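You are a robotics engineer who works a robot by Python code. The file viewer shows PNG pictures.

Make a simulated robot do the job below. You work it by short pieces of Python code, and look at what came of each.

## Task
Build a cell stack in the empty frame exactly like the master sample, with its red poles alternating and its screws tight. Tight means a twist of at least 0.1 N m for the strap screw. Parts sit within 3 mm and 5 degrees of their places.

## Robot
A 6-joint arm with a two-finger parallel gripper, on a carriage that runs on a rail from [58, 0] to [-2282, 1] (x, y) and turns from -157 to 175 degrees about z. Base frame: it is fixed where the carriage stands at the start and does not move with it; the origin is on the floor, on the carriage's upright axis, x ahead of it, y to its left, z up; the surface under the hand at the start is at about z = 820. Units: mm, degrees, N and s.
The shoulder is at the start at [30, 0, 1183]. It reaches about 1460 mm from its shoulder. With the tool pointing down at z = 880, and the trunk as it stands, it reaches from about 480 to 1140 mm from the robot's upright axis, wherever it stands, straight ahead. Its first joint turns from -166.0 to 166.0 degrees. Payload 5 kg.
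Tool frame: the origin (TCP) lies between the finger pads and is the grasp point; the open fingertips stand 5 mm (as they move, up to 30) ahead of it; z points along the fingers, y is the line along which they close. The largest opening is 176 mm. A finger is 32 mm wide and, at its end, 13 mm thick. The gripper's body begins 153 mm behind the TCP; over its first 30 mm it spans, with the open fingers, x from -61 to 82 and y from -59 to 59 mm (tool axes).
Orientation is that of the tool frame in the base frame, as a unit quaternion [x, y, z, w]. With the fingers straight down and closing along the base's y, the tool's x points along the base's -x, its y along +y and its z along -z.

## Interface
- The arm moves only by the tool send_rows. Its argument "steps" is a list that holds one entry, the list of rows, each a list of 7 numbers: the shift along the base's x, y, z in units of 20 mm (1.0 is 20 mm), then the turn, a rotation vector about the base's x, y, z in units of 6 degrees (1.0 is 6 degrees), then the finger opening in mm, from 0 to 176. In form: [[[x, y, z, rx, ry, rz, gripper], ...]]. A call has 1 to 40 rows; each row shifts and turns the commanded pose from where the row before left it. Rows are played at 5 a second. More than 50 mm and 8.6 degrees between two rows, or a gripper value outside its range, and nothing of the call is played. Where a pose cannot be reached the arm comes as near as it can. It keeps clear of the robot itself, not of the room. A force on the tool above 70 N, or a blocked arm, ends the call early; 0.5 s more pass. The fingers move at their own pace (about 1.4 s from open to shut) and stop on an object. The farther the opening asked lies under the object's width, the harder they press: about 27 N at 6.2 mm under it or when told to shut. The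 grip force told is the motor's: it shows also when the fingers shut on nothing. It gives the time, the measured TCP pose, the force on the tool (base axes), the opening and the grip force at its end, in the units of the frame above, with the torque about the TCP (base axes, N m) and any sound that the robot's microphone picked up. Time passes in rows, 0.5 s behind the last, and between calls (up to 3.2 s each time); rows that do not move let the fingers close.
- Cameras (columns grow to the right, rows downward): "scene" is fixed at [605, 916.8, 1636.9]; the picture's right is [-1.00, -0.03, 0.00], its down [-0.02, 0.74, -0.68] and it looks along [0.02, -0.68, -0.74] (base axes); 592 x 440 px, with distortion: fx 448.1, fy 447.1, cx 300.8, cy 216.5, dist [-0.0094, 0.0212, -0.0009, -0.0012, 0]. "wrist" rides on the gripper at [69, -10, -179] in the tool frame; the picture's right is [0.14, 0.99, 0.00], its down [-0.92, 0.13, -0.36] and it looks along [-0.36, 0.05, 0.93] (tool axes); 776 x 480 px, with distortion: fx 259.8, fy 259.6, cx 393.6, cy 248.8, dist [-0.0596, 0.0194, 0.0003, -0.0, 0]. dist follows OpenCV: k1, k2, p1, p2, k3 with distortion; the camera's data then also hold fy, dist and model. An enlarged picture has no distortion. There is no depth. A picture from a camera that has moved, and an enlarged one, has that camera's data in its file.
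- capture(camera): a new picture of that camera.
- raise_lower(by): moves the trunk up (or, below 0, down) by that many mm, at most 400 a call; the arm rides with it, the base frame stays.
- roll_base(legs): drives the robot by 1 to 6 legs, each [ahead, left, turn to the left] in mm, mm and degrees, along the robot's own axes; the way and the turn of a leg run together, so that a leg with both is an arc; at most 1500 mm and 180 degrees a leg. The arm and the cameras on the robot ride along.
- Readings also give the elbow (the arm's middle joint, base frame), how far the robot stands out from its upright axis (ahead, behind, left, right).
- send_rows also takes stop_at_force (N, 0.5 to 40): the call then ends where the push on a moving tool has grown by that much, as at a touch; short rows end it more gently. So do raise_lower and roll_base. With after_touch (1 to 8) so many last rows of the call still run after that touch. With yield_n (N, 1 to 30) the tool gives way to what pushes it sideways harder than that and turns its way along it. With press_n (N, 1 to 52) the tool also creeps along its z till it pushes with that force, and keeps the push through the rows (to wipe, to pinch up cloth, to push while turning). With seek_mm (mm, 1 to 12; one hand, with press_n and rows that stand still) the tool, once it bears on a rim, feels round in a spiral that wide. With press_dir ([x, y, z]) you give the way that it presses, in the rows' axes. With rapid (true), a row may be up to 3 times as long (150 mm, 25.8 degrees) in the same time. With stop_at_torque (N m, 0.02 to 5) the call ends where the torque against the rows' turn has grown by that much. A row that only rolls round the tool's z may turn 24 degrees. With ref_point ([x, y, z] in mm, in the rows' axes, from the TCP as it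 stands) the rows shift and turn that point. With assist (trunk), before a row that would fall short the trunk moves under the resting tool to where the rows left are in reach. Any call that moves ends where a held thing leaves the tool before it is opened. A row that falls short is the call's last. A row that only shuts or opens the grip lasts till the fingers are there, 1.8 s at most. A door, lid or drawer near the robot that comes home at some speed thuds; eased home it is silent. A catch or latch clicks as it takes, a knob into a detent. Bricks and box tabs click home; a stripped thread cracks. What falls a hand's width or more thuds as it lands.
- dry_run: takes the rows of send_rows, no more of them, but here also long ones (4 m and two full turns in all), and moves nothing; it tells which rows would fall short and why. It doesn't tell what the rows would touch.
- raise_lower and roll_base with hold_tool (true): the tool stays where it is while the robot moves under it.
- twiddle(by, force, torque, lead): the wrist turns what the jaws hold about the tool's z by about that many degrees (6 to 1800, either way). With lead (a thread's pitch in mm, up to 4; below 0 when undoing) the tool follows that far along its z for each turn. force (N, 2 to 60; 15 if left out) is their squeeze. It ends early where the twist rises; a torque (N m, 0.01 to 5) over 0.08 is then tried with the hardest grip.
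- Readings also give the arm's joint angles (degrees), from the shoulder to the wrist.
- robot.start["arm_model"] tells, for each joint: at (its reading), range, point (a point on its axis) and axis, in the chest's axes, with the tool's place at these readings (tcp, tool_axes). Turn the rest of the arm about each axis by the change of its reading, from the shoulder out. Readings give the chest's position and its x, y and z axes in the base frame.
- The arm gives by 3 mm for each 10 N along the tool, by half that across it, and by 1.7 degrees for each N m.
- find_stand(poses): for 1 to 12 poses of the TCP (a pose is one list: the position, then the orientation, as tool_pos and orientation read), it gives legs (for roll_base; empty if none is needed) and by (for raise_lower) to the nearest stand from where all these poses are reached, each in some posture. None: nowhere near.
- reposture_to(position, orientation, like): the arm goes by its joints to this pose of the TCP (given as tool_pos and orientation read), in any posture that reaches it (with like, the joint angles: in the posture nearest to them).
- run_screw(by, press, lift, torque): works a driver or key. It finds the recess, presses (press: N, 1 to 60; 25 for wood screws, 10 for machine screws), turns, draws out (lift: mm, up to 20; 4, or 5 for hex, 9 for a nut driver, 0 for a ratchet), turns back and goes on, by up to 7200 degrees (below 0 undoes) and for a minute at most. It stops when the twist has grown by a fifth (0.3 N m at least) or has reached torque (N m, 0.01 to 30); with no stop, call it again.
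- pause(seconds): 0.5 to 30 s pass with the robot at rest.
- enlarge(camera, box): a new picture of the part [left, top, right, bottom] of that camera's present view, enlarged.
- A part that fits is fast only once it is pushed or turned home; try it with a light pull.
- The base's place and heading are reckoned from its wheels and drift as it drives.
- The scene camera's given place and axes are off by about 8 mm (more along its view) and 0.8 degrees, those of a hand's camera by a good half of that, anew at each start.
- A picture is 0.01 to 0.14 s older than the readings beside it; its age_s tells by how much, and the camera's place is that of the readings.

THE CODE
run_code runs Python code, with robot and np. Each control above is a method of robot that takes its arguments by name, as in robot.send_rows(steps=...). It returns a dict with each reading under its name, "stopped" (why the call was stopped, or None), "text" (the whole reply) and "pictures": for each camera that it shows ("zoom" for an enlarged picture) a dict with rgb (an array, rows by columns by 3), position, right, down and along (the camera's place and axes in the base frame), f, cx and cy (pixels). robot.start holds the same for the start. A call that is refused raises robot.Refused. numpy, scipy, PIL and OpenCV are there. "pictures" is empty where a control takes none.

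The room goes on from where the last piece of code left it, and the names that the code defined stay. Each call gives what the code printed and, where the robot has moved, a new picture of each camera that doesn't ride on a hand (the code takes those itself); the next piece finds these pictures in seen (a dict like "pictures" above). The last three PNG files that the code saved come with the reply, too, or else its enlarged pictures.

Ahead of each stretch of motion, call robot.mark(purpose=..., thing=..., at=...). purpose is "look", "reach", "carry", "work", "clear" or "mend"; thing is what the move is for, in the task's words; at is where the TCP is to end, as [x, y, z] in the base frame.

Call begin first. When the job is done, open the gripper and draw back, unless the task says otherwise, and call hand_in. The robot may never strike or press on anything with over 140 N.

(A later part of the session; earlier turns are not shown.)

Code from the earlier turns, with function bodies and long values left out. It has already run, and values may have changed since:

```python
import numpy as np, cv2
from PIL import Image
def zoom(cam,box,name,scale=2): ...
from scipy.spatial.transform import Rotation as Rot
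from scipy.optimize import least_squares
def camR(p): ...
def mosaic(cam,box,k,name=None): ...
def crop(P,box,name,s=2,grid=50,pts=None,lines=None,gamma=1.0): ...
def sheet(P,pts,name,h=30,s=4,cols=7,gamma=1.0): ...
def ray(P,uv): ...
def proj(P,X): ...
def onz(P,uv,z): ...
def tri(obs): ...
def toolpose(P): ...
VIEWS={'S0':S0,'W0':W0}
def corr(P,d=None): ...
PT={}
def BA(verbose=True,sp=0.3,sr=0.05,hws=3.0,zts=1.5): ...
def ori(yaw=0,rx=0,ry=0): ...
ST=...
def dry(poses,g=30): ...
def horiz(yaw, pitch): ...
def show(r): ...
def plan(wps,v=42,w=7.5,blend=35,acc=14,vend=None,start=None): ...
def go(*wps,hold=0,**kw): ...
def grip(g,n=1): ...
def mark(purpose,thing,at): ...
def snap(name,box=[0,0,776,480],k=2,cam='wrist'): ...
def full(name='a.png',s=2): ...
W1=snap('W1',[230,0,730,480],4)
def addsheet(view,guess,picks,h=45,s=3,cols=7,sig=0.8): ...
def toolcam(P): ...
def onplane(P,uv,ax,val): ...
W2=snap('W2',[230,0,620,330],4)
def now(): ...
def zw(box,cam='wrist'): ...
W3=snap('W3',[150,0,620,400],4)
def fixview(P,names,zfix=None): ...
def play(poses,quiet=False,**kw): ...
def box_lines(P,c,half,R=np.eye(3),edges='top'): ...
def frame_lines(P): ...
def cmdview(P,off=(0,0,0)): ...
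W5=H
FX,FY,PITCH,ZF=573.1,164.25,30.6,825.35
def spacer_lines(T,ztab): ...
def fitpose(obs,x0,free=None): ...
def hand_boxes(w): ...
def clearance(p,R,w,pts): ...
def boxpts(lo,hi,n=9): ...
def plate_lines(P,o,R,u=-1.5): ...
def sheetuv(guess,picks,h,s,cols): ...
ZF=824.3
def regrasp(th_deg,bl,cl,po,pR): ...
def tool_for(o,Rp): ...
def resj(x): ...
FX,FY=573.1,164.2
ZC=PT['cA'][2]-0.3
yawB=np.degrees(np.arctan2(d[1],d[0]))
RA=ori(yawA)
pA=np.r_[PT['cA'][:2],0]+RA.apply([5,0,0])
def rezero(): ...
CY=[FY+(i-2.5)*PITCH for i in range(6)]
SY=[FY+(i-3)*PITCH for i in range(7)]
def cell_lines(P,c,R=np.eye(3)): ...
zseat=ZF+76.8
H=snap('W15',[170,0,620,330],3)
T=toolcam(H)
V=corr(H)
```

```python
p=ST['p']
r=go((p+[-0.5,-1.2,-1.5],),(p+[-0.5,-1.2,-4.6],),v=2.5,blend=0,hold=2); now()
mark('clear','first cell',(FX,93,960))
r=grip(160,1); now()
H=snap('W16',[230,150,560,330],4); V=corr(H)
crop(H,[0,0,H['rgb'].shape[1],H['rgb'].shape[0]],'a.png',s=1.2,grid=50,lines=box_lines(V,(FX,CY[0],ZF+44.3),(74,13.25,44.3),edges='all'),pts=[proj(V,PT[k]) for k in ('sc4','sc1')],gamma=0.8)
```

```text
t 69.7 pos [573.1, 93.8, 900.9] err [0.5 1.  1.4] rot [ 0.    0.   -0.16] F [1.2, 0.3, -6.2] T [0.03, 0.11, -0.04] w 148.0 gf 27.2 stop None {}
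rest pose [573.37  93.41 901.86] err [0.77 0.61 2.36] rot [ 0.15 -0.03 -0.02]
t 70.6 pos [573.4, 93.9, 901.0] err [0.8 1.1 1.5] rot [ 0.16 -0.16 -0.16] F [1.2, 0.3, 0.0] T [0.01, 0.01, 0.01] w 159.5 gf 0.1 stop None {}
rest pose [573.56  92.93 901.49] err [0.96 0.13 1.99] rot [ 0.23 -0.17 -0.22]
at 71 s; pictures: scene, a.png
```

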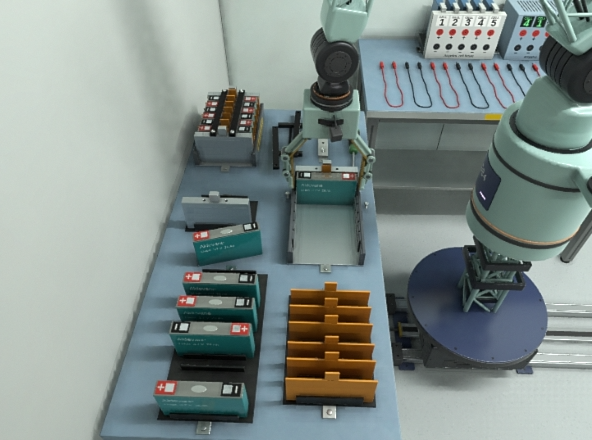

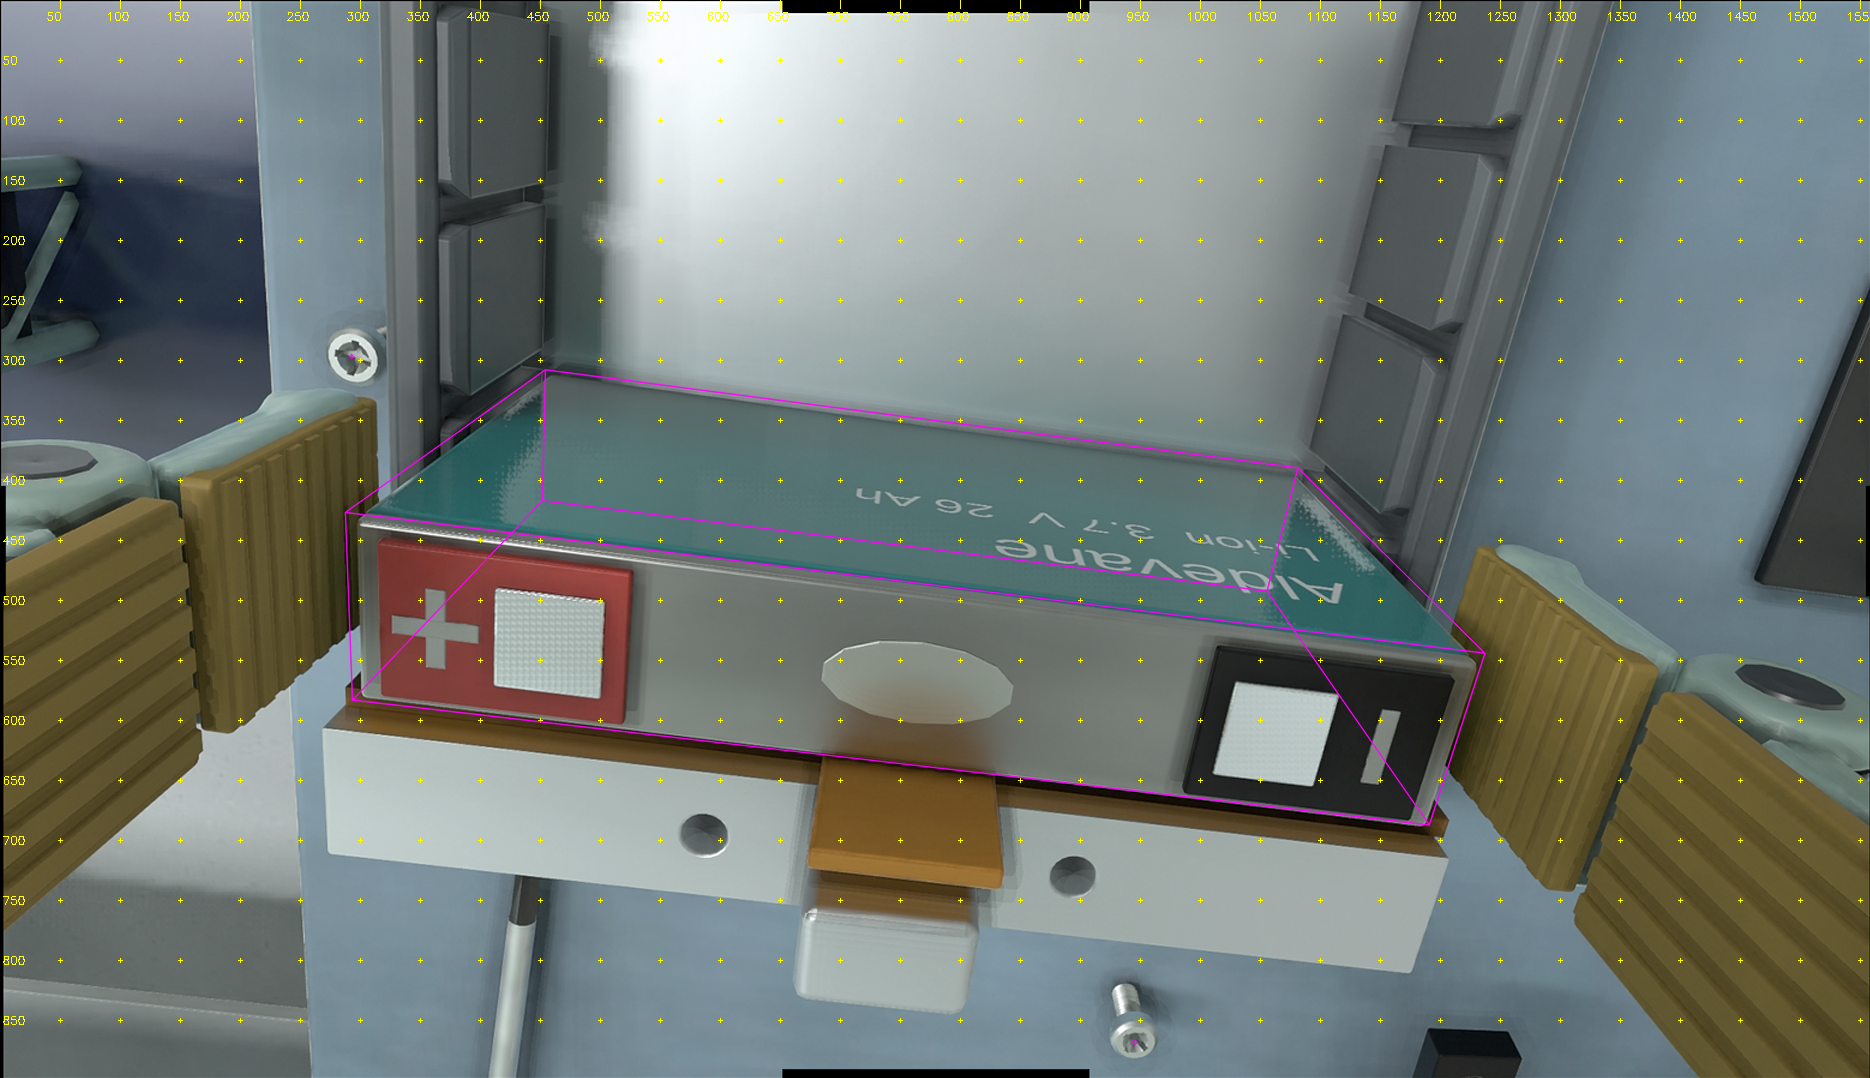

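```python
TY=[386.6+36*i for i in range(7)]; TX=568.1
def to_spacer(i,via=()):
    mark('reach','spacer',(TX,TY[i],943.4))
    go(*via,((TX,TY[i],1000),ori(0),16),((TX,TY[i],975),),hold=1,blend=30); rezero()
def take_spacer(i):
    go(((TX,TY[i],943.4),ori(0),16),v=20,vend=7)
    grip(0,2); now()
def carry_spacer(k,dy=4):
    mark('carry','spacer',(FX,SY[k],944.5))
    y0=ST['p'][1]
    go(((TX,y0,1002),),((FX,SY[k]+dy,1002),),((FX,SY[k]+dy,997),),v=28,acc=6,blend=20,hold=2); return now()
p=ST['p']
to_spacer(1,via=[((p[0],p[1]+2,965),None,160),((p[0],p[1]+60,1005),ori(-75),16)])
take_spacer(1)
z=zw([330,110,450,330]); T=toolcam(z); Ha=z
crop(z,[250,0,550,480],'a.png',s=3,grid=20,lines=spacer_lines(T,10.1))
```

```text
t 74.5 pos [569.6, 422.5, 973.4] err [ 1.5 -0.1 -1.6] rot [ 0.46  0.11 -0.34] F [-0.8, -0.3, 1.1] T [0.0, -0.02, 0.0] w 15.7 gf 0.1 stop None {}
rest pose [569.37 423.21 974.2 ] err [ 1.27  0.61 -0.8 ] rot [ 0.35  0.17 -0.24]
t 75.6 pos [567.1, 422.9, 942.9] err [-1.   0.3 -0.5] rot [-0.23  0.11 -0.34] F [-0.1, -0.6, -0.6] T [-0.03, 0.0, 0.03] w 15.7 gf 0.1 stop None {}
t 76.6 pos [567.1, 423.0, 942.8] err [-1.   0.4 -0.6] rot [-0.23  0.11 -0.34] F [-0.1, -0.9, 0.6] T [0.01, 0.02, 0.0] w 2.7 gf 21.3 stop None {}
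rest pose [566.39 423.45 943.95] err [-1.71  0.85  0.55] rot [-0.21  0.13 -0.23]
at 77 s; pictures: scene, a.png
```

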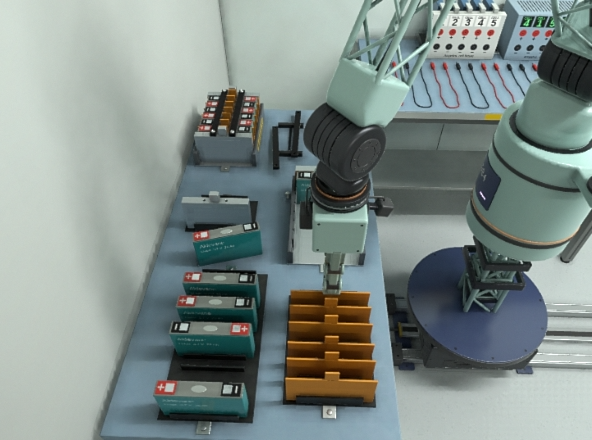

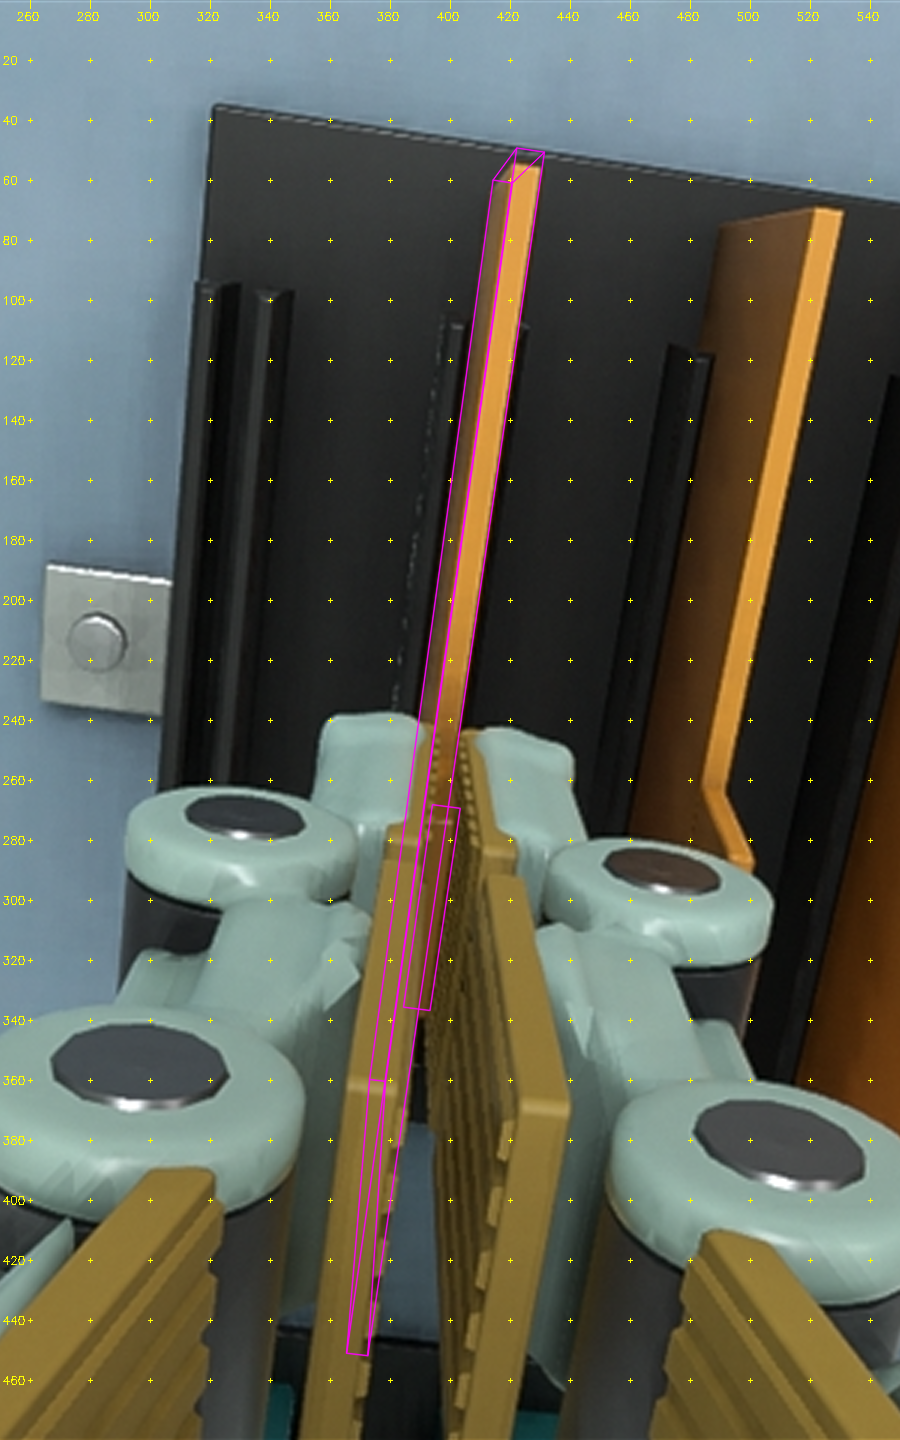

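```python
carry_spacer(1)
def spacer_view(name):
    H=snap(name,[340,110,470,250],6); return H
H=spacer_view('W17'); T=toolcam(H); V=corr(H)
def spacer_lines(T,ztab,dx=0,dy=0):
    return box_lines(T,(dx,dy,ztab+25.8+42),(78,1.5,42),edges='all')
u0=proj(T,(78,0,80)); bx=[u0[0]-200,u0[1]-130,u0[0]+200,u0[1]+450]
a=crop(H,bx,None,s=2.3,grid=20,gamma=0.7); b=crop(H,bx,None,s=2.3,grid=0,lines=spacer_lines(T,10.1,-1.5)+frame_lines(V),pts=[proj(V,PT['sc4'])],gamma=0.7)
Image.fromarray(np.hstack([a,b])).save('a.png')
```

```text
t 80.8 pos [572.9, 107.8, 996.3] err [-0.2  0.8 -0.7] rot [-0.23  0.11 -0.23] F [-0.8, 1.1, -0.3] T [0.0, -0.02, 0.01] w 2.7 gf 21.3 stop None {}
rest pose [573.48 107.86 997.88] err [0.38 0.86 0.88] rot [-0.25  0.1  -0.22]
at 81 s; pictures: scene, a.png
```

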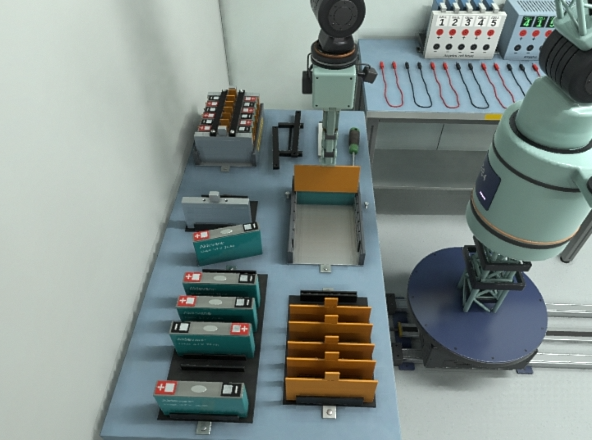

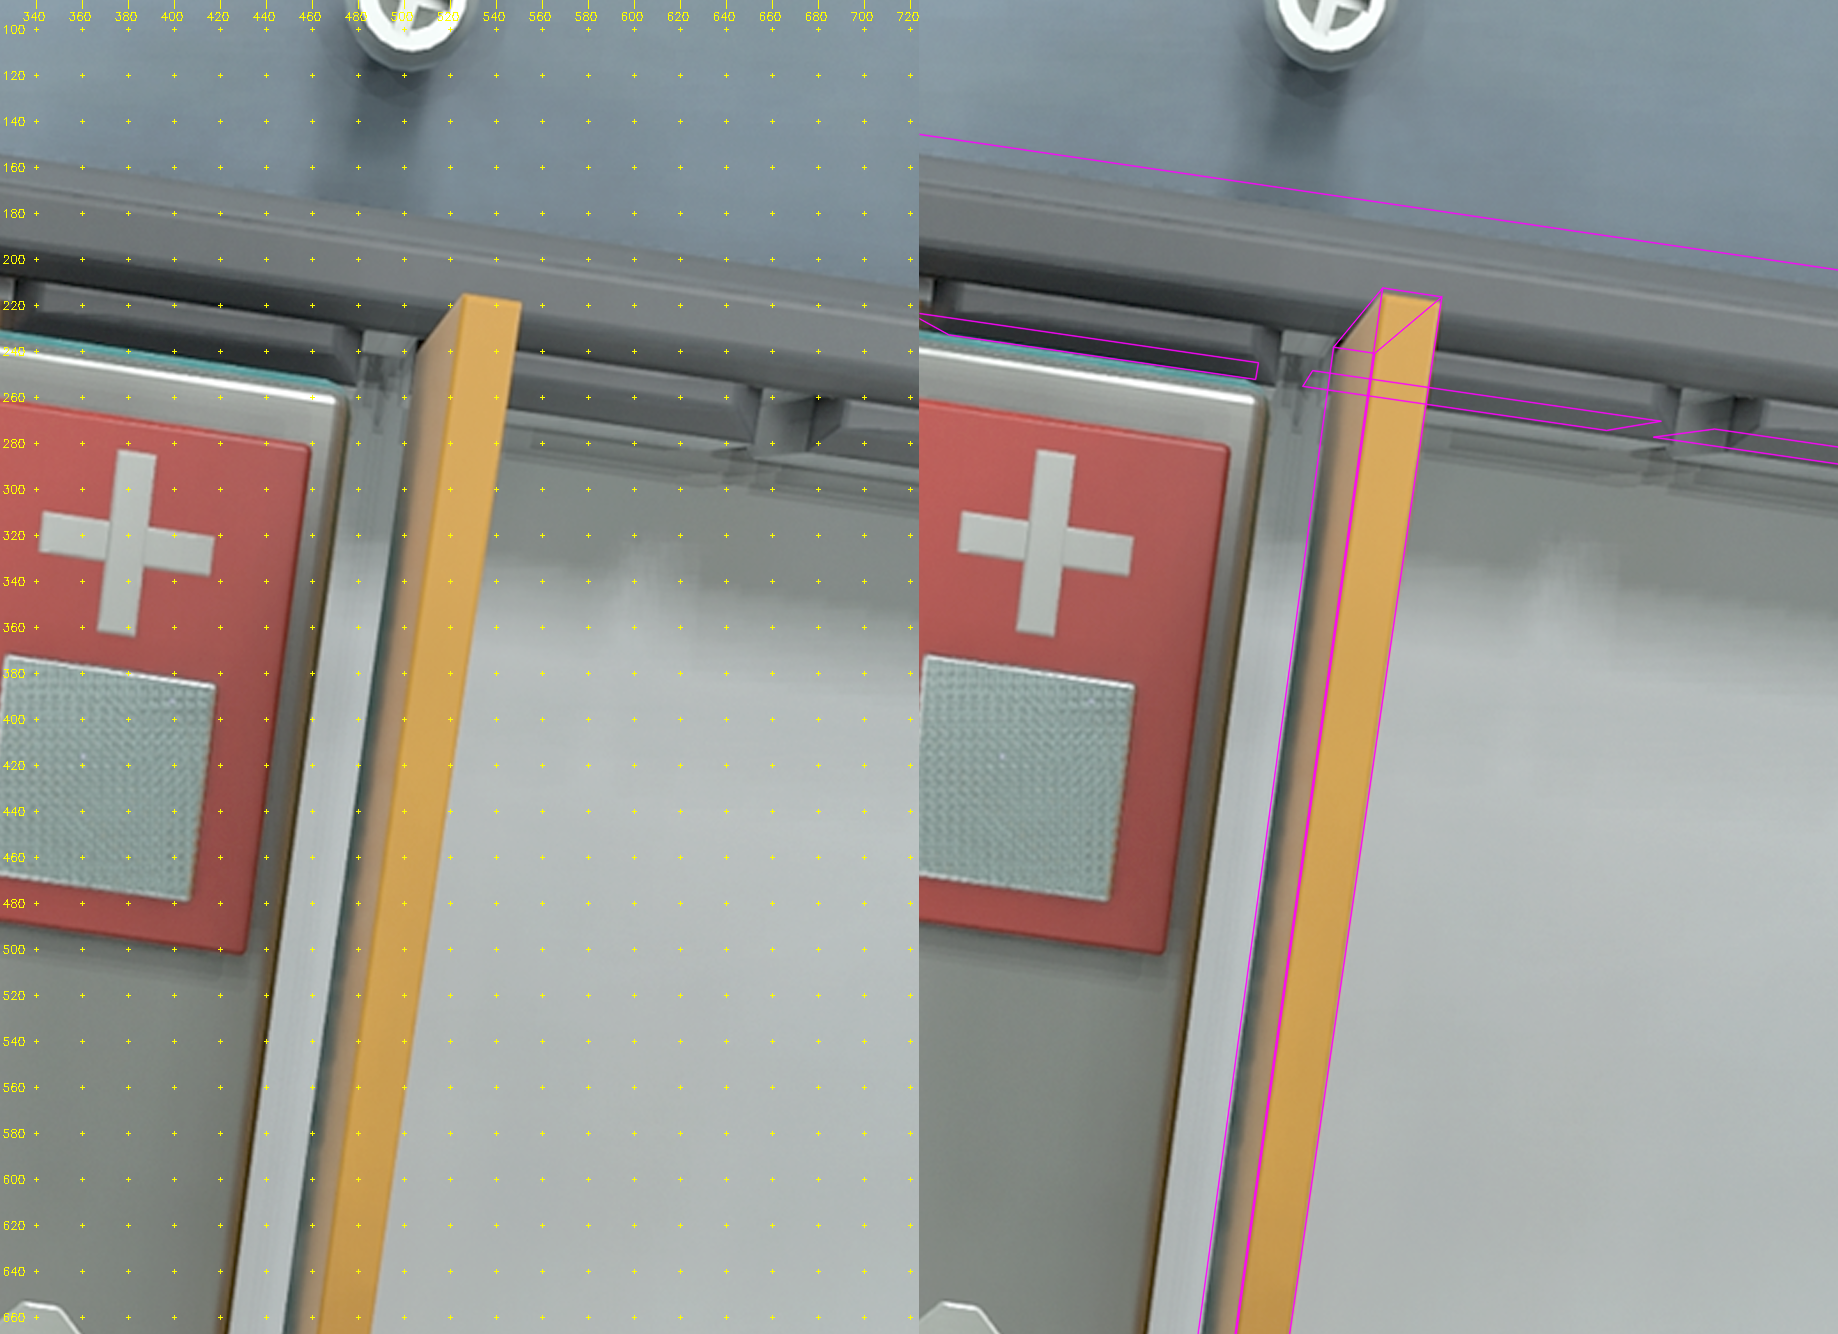

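```python
def ortho(P,X,half,res=0.2):
    n=int(round(half/res)); g=np.arange(-n,n+1)*res
    XX,YY=np.meshgrid(X[0]+g,X[1]+g); U=proj(P,np.c_[XX.ravel(),YY.ravel(),np.full(XX.size,X[2])]).astype(np.float32)
    h,w=P['rgb'].shape[:2]
    if U[:,0].min()<12 or U[:,1].min()<12 or U[:,0].max()>w-12 or U[:,1].max()>h-12: return None
    return cv2.remap(P['rgb'],U[:,0].reshape(XX.shape),U[:,1].reshape(XX.shape),cv2.INTER_LINEAR)
def gradm(im):
    g=cv2.GaussianBlur(im.astype(np.float32),(0,0),1.3); gx=cv2.Sobel(g,cv2.CV_32F,1,0); gy=cv2.Sobel(g,cv2.CV_32F,0,1)
    return np.sqrt(np.sqrt((gx**2+gy**2).sum(2))+4)
V5=fixview(W5,PT); V2=fixview(W2,PT); V3=fixview(W3,PT); V1=fixview(W1,PT)
FEAT={}
def addfeat(n,V,X,half):
    im=ortho(V,X,half)
    if im is not None: FEAT[n]=(np.array(X,float),half,gradm(im),im)
addfeat('sc4',V5,PT['sc4'],4.6); addfeat('fb1',V5,(PT['fb1'][0],PT['fb1'][1]+3,822.5),13); addfeat('sb',V5,(PT['sb'][0],PT['sb'][1]-3,822.5),13)
addfeat('fb0',V5,(PT['fb0'][0],PT['fb0'][1]-3,822.5),13); addfeat('kb',V5,(PT['kb'][0],PT['kb'][1]+3,822.5),13)
addfeat('wE',V5,(491,290,868),8); addfeat('wB',V5,(491,39,868),7); addfeat('dtip',V5,PT['dtip']+[0,-4,0],7)
def autofix(P,feats=None,thr=0.55,V0=None,verbose=True,sp=0.9,sr=0.12,save=None):
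    Q=V0 or corr(P); R0,t0=(Q['toolR'],Q['tool']) if 'tool' in Q else toolpose(P); ob=[]; vis=[]
    for n,(X,half,G,im0) in FEAT.items():
        if feats and n not in feats: continue
        im=ortho(Q,X,half+3.4)
        if im is None: continue
        m=cv2.matchTemplate(gradm(im),G,cv2.TM_CCOEFF_NORMED); j,i=np.unravel_index(m.argmax(),m.shape)
        if m.max()<thr or min(i,j)==0 or max(i,j)==len(m)-1:
            if verbose: print(' ',n,'no',round(float(m.max()),2))
            continue
        di=.5*(m[j,i-1]-m[j,i+1])/(m[j,i-1]-2*m[j,i]+m[j,i+1]); dj=.5*(m[j-1,i]-m[j+1,i])/(m[j-1,i]-2*m[j,i]+m[j+1,i]); c=(len(m)-1)/2
        d=np.array([(i+di-c)*.2,(j+dj-c)*.2,0]); ob.append((n,X,proj(Q,X+d),d,m.max()))
    def mk(e):
        dR=Rot.from_rotvec(np.radians(e[3:])).as_matrix(); V=dict(Q); V['position']=t0+dR@(Q['position']-t0)+e[:3]
        for k in('right','down','along'): V[k]=dR@Q[k]
        return V
    def res(e):
        V=mk(e); return np.r_[np.ravel([(onz(V,uv,X[2])-X)[:2] for n,X,uv,d,s in ob])/0.15,e[:3]/sp,e[3:]/sr]
    s=least_squares(res,np.zeros(6),loss='soft_l1',f_scale=2); V=mk(s.x); V['tool']=t0+s.x[:3]; V['toolR']=Rot.from_rotvec(np.radians(s.x[3:])).as_matrix()@R0
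    if verbose:
        for n,X,uv,d,sc in ob: print(' ',n,'shift',d[:2],'score',round(float(sc),2),'res',(onz(V,uv,X[2])-X)[:2])
        print('true',V['tool'],'err',V['tool']-ST['p'],'rot',(Rot.from_matrix(V['toolR'])*ST['R'].inv()).as_rotvec(degrees=True))
    return V
def frame_lines(P):
    L=[]
    ys=[(-127.5,-114.3)]+[(-3*PITCH+i*PITCH+2.05,-3*PITCH+(i+1)*PITCH-2.05) for i in range(6)]+[(114.3,127.5)]
    for sx in(-1,1):
        for a,b in ys:
            U=proj(P,[(FX+sx*75,FY+a,865.8),(FX+sx*75,FY+b,865.8),(FX+sx*79,FY+b,865.8),(FX+sx*79,FY+a,865.8)]); L+=[(U[i],U[(i+1)%4]) for i in range(4)]
        U=proj(P,[(FX+sx*87,FY-127.7,867.4),(FX+sx*87,FY+127.7,867.4)]); L.append((U[0],U[1]))
    return L
H=snap('W18',[240,80,620,300],4); V=autofix(H); T=toolcam(H)
u0=proj(T,(78,0,80)); bx=[u0[0]-150,u0[1]-80,u0[0]+150,u0[1]+300]
a=crop(H,bx,None,s=3,grid=20,gamma=0.7); b=crop(H,bx,None,s=3,grid=0,lines=spacer_lines(T,10.1,-1.8)+frame_lines(V),pts=[proj(V,PT['sc4'])],gamma=0.7)
Image.fromarray(np.hstack([a,b])).save('a.png')
```

```text
sc4 shift [1.18 1.11] score 0.84 res [-0.01  0.07]
  fb1 shift [0.77 0.13] score 0.92 res [-0.   -0.33]
  sb shift [0.73 0.29] score 0.82 res [-0.01  0.04]
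  fb0 shift [1.   0.89] score 0.88 res [-0.01 -0.37]
  kb shift [1.13 1.49] score 0.94 res [0.05 0.07]
  wE shift [0.95 0.6 ] score 0.94 res [-0.08  0.18]
  wB shift [1.19 1.35] score 0.58 res [0.03 0.11]
  dtip shift [1.24 1.35] score 0.93 res [0.06 0.07]
true [572.43 106.58 998.69] err [-0.67 -0.42  1.69] rot [-0.19  0.11 -0.26]
at 81 s; pictures: a.png
```

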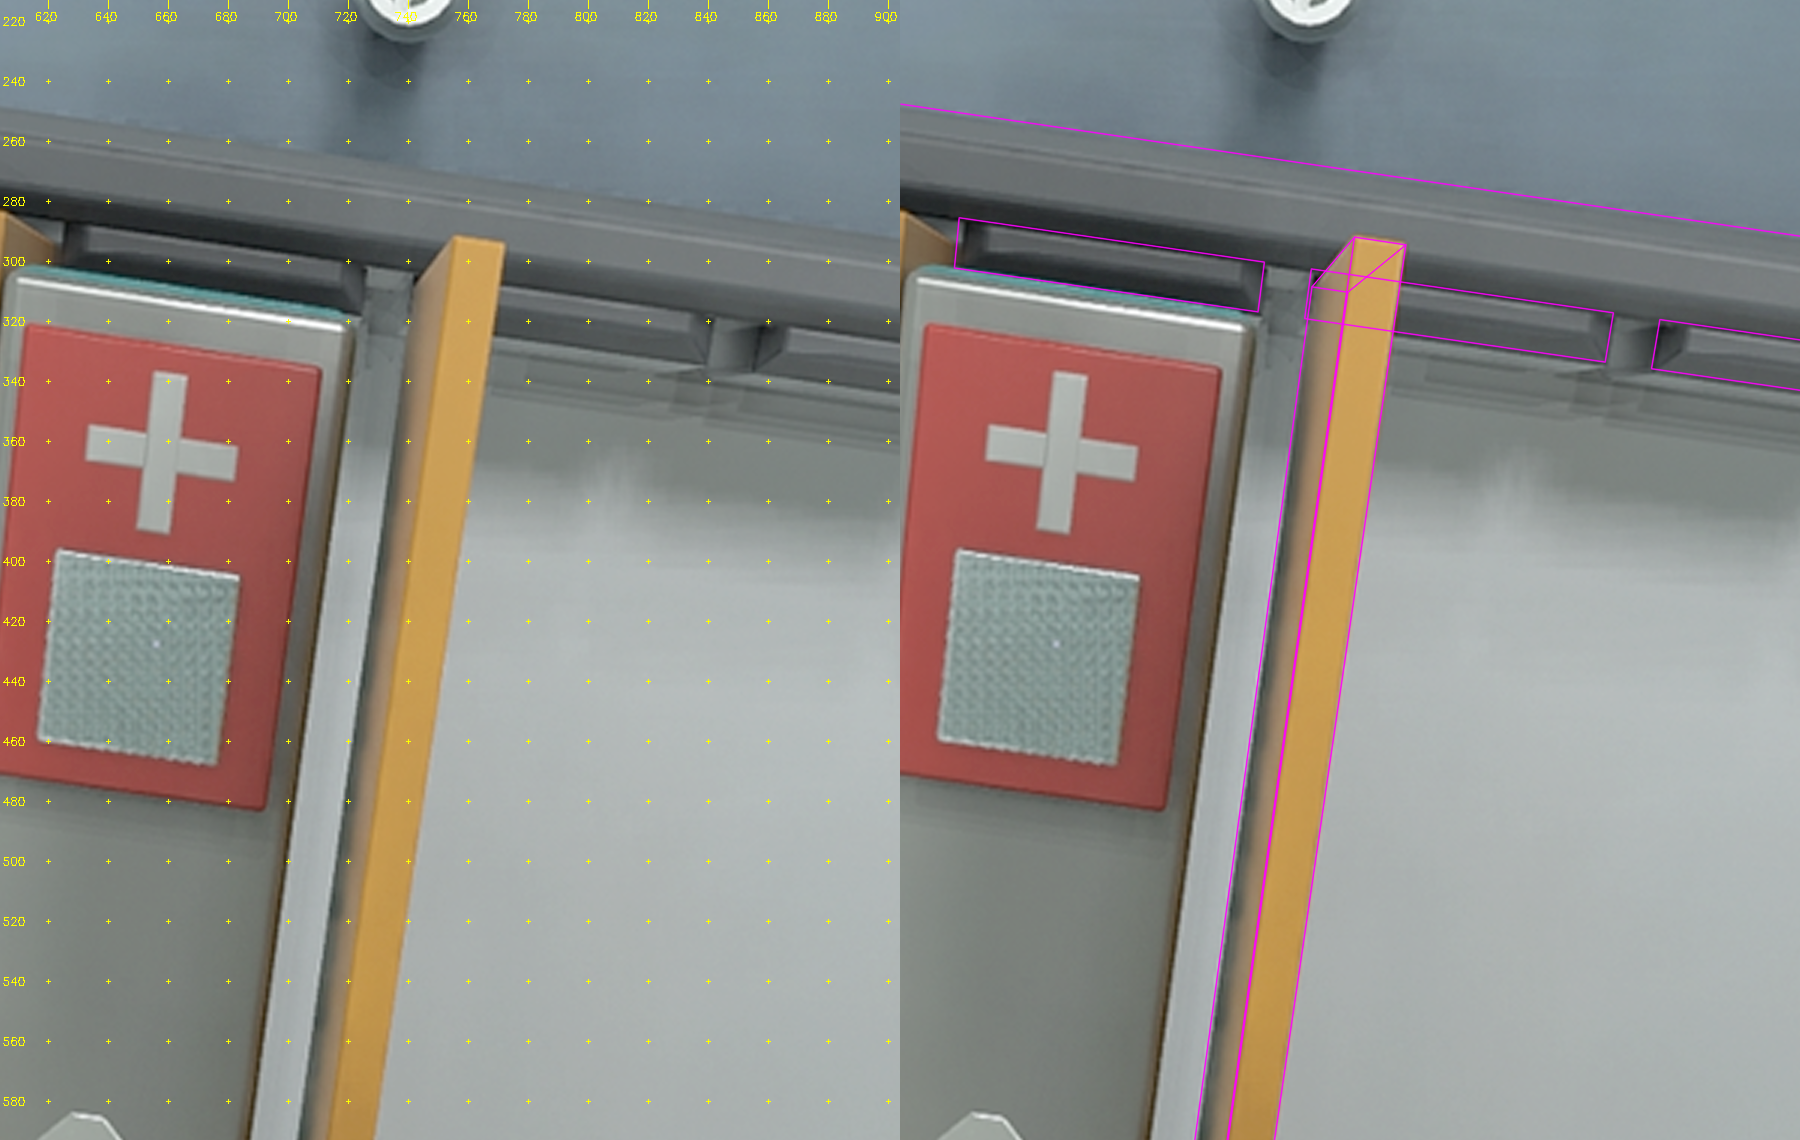

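```python
def setST(V): ST['p']=V['tool'].copy(); ST['R']=Rot.from_matrix(V['toolR'])
def insert_spacer(k,dx,dy=0,ztab=10.1):
    zs=ZF+109.8+ztab
    r=go(((FX+dx,SY[k]-dy+0.1,zs+50),ori(0)),((FX+dx,SY[k]-dy+0.1,zs-0.3),),v=8,blend=2,stop_at_force=5,hold=1); now(); print('above seat',ST['p'][2]-zs); return r
setST(V); insert_spacer(1,-1.8)
z=zw([330,110,450,330]); T=toolcam(z)
crop(z,[200,0,600,480],'a.png',s=2.5,grid=20,lines=spacer_lines(T,10.1,-1.8),gamma=0.7)
```

```text
STOPPED: stopped in row 9: the force on the tool changed by as much as was asked; the commanded pose now lies on the row's line, as far along as the tool got
t 83.8 pos [571.1, 104.4, 943.5] err [-0.2  1.3  0. ] rot [-0.23 -0.23  0.34] F [-0.1, 0.1, -0.3] T [0.01, 0.09, 0.01] w 2.7 gf 21.0 stop stopped in row 9: the force on the tool changed by as much as was asked; the commanded pose now lies on the row's line, as far along as the tool got {}
rest pose [572.05 103.92 945.17] err [0.75 0.82 1.67] rot [-0.22 -0.3   0.24]
above seat -0.6999999999999318
at 84 s; pictures: scene, a.png
```

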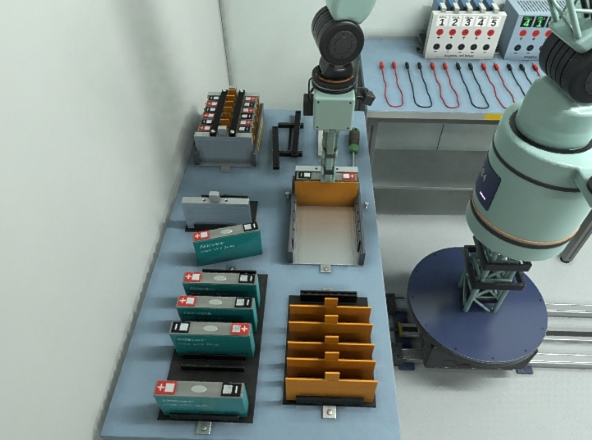

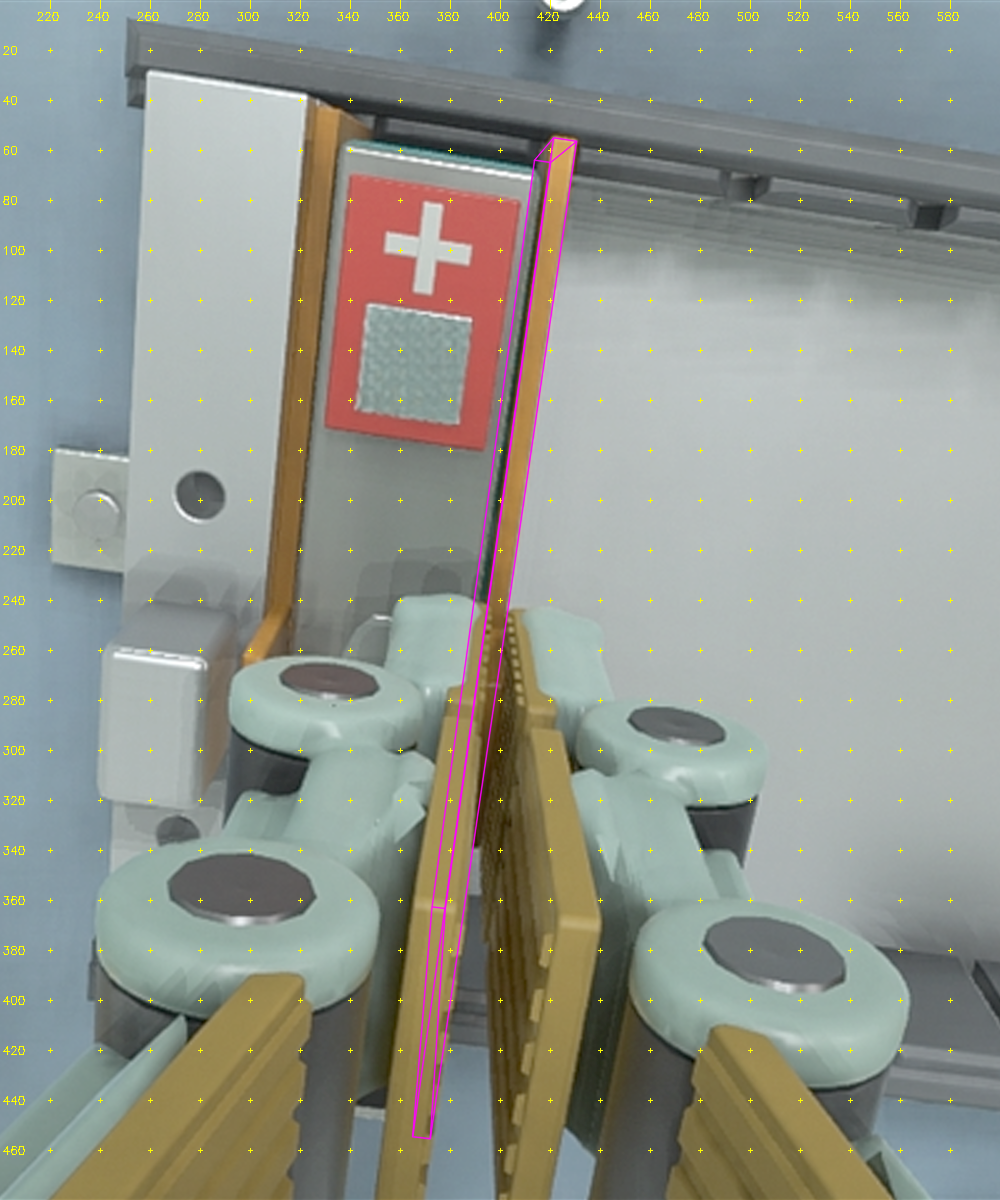

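```python
def release_spacer():
    mark('clear','spacer',ST['p']+[0,0,40]); grip(9,1)
def to_cell(name,yaw,ztop,via=()):
    R=ori(yaw); c=np.r_[PT[name][:2],0]+R.apply([5.5,0,0]); c[2]=ztop-12
    mark('reach','cell',c)
    go(*via,((c[0],c[1],ztop+90),R,168),((c[0],c[1],ztop+36),),hold=1,blend=30); now()
    H=snap('Wc',[200,160,600,310],3); V=corr(H); T=toolcam(H)
    crop(H,[0,0,H['rgb'].shape[1],H['rgb'].shape[0]],'a.png',s=1.3,grid=50,lines=box_lines(V,np.r_[PT[name][:2],ztop],(13.25,74,0),Rot.from_euler('z',yaw,degrees=True).as_matrix()),gamma=0.8)
    return c,R,H
release_spacer(); p=ST['p']
c,R,H=to_cell('cB',yawB-90,ZC,via=[((p[0],p[1],985),None,9),((p[0]+40,p[1]+30,1005),ori(-12),168)])
```

```text
t 84.7 pos [571.1, 104.3, 943.4] err [-0.2  1.2 -0.1] rot [-0.23 -0.23  0.34] F [0.5, 1.0, 0.0] T [-0.03, 0.0, -0.01] w 7.7 gf 0.0 stop None {}
t 88.0 pos [794.4, 279.3, 943.4] err [ 1.13  1.43 -0.47] rot [-0.64  0.48 -0.  ] F [1.0, 0.7, -0.9] T [0.01, 0.05, -0.01] w 168.1 gf 0.0 stop None {}
rest pose [794.08 278.45 943.36] err [ 0.8   0.59 -0.52] rot [-0.55  0.44 -0.04]
at 88 s; pictures: scene, a.png
```

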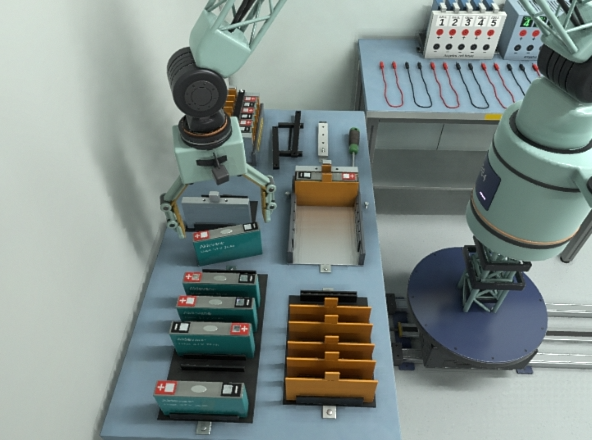

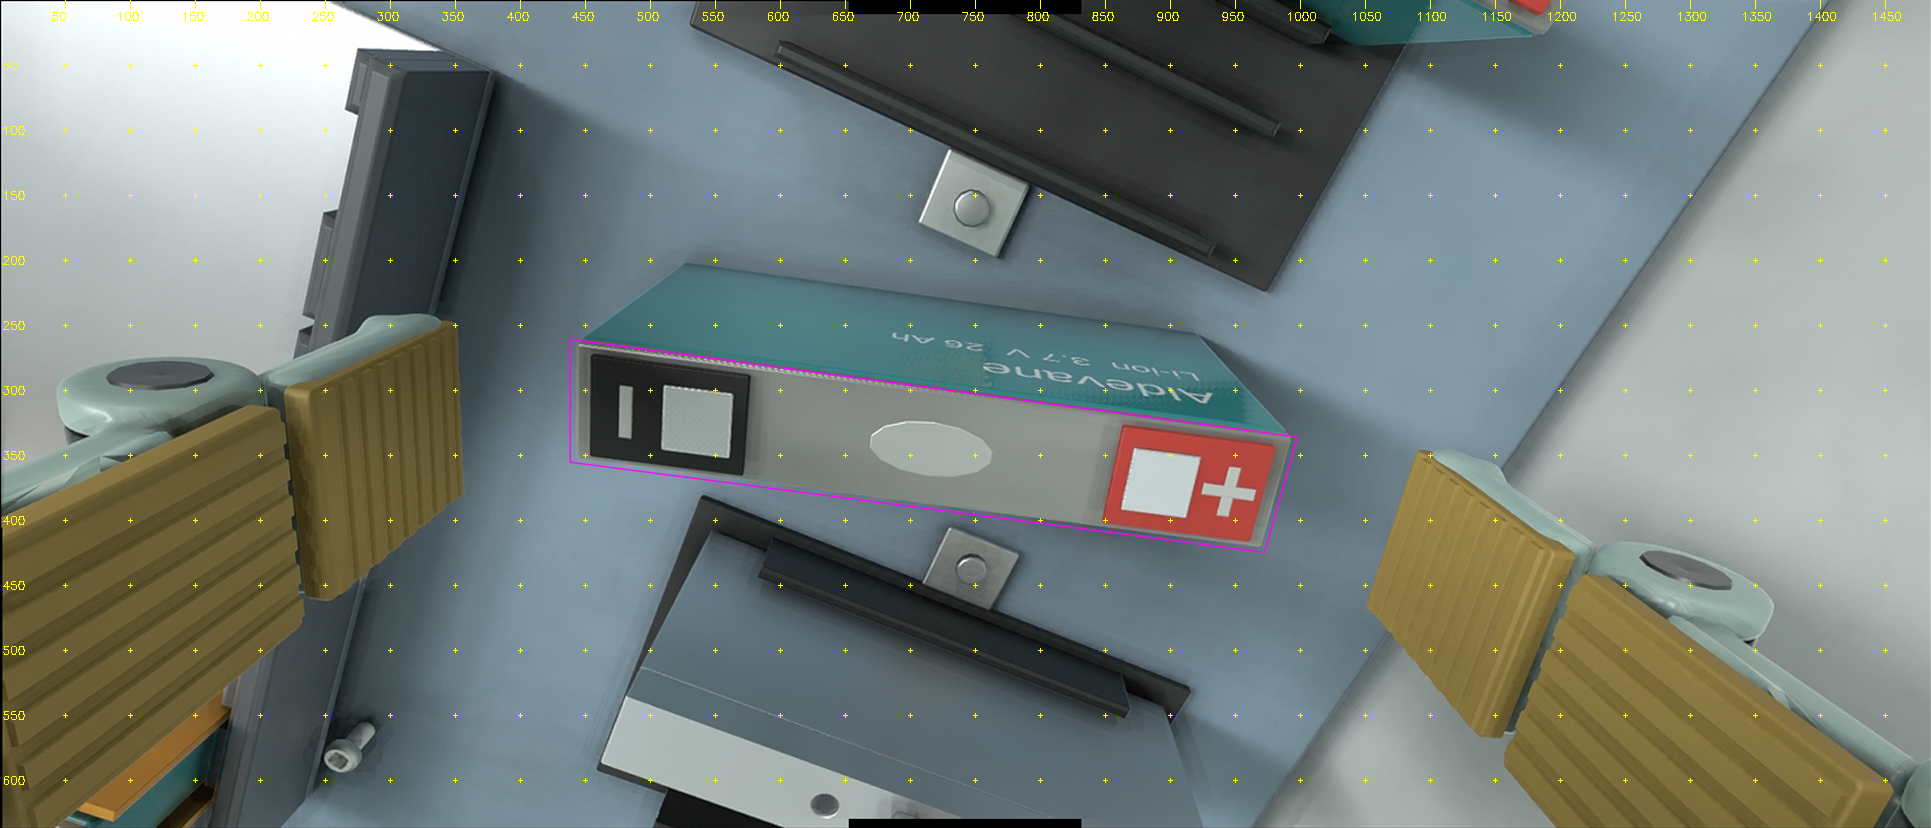

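```python
def take_cell(c,R):
    rezero(); go((c,R,165),v=25,vend=8); grip(135,2); return now()
def carry_cell(k,via=(),zup=975):
    mark('carry','cell',(FX,CY[k]+5.5,901)); p=ST['p']
    go(((p[0],p[1],zup),),*via,((FX,CY[k]+5.5+12,zup),ori(-90)),((FX,CY[k]+5.5+8,958),),hold=2,v=36,acc=8,blend=20); now()
def cell_view(name,dx=-5.5,dz=-12,k=None):
    H=snap(name,[220,0,580,330],3); T=toolcam(H); V=autofix(H,thr=0.6)
    L=cell_lines(T,(dx,0,dz))[:8]+frame_lines(V)
    crop(H,[0,0,H['rgb'].shape[1],H['rgb'].shape[0]],'a.png',s=1.3,grid=50,lines=L,gamma=0.8); return H,V,T
V2=fixview(W2,PT); V15=autofix(VIEWS['W15'],verbose=True)
for i in (3,4,5):
    for sx,n in((-1,'l'),(1,'r')): addfeat(n+str(i),V2,(FX+sx*79,SY[i],867.5),6)
addfeat('l6',V2,(FX-79,SY[6]-2,867.5),6); addfeat('r6',V2,(FX+79,SY[6]-2,867.5),6); addfeat('r7',V2,(FX+81,FY+122,868),9)
print(FEAT.keys())
take_cell(c,R); carry_cell(1); H,V,T=cell_view('W19')
```

```text
fb0 no 0.2
  wB no 0.04
  dtip no 0.39
  sc4 shift [-0.22 -0.13] score 0.75 res [-0. -0.]
true [574.12  94.04 904.32] err [-219.16 -183.83  -39.55] rot [  0.26   0.07 -16.14]
dict_keys(['sc4', 'fb1', 'sb', 'fb0', 'kb', 'wE', 'wB', 'dtip', 'l3', 'r3', 'l4', 'r4', 'l5', 'r5', 'l6', 'r6'])
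rest pose [794.08 278.45 943.36] err [ 0.8   0.59 -0.52] rot [-0.55  0.44 -0.04]
t 89.4 pos [793.3, 278.1, 896.5] err [0.03 0.23 0.63] rot [-0.07 -0.09 -0.  ] F [-0.6, 1.1, -0.3] T [0.04, 0.07, 0.0] w 164.6 gf 0.0 stop None {}
t 90.3 pos [792.3, 277.0, 896.2] err [-0.97 -0.87  0.33] rot [ 0.23 -0.46  0.32] F [0.4, -0.2, 1.5] T [-0.11, 0.35, 0.0] w 147.9 gf 26.5 stop None {}
rest pose [792.01 278.38 899.67] err [-1.27  0.52  3.8 ] rot [ 0.17 -0.44  0.3 ]
t 93.8 pos [571.5, 133.0, 958.0] err [-1.6  1.2  0. ] rot [-0.16 -0.16  0.49] F [0.3, -0.1, -7.1] T [0.04, -0.06, -0.01] w 147.9 gf 26.2 stop None {}
rest pose [571.58 131.41 960.51] err [-1.52 -0.39  2.51] rot [-0.04 -0.14  0.52]
  sc4 no 0.18
  fb0 no 0.14
  wB no 0.12
  dtip no 0.41
  fb1 shift [-0.76 -0.64] score 0.8 res [-0.48 -0.52]
  l3 shift [-0.42 -0.4 ] score 0.79 res [0.04 0.  ]
  r3 shift [ 0.19 -0.37] score 0.86 res [-0.02 -0.1 ]
  l4 shift [-0.41 -0.26] score 0.84 res [0.05 0.  ]
  r4 shift [ 0.17 -0.23] score 0.93 res [ 0.02 -0.08]
  l5 shift [-0.44 -0.06] score 0.85 res [0.01 0.08]
  r5 shift [0.16 0.01] score 0.92 res [0.06 0.05]
  l6 shift [-0.46  0.14] score 0.86 res [-0.01  0.2 ]
  r6 shift [0.16 0.19] score 0.92 res [0.12 0.17]
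true [571.62 131.29 959.3 ] err [-1.48 -0.51  1.3 ] rot [ 0.16 -0.19  0.48]
at 94 s; pictures: scene, a.png
```

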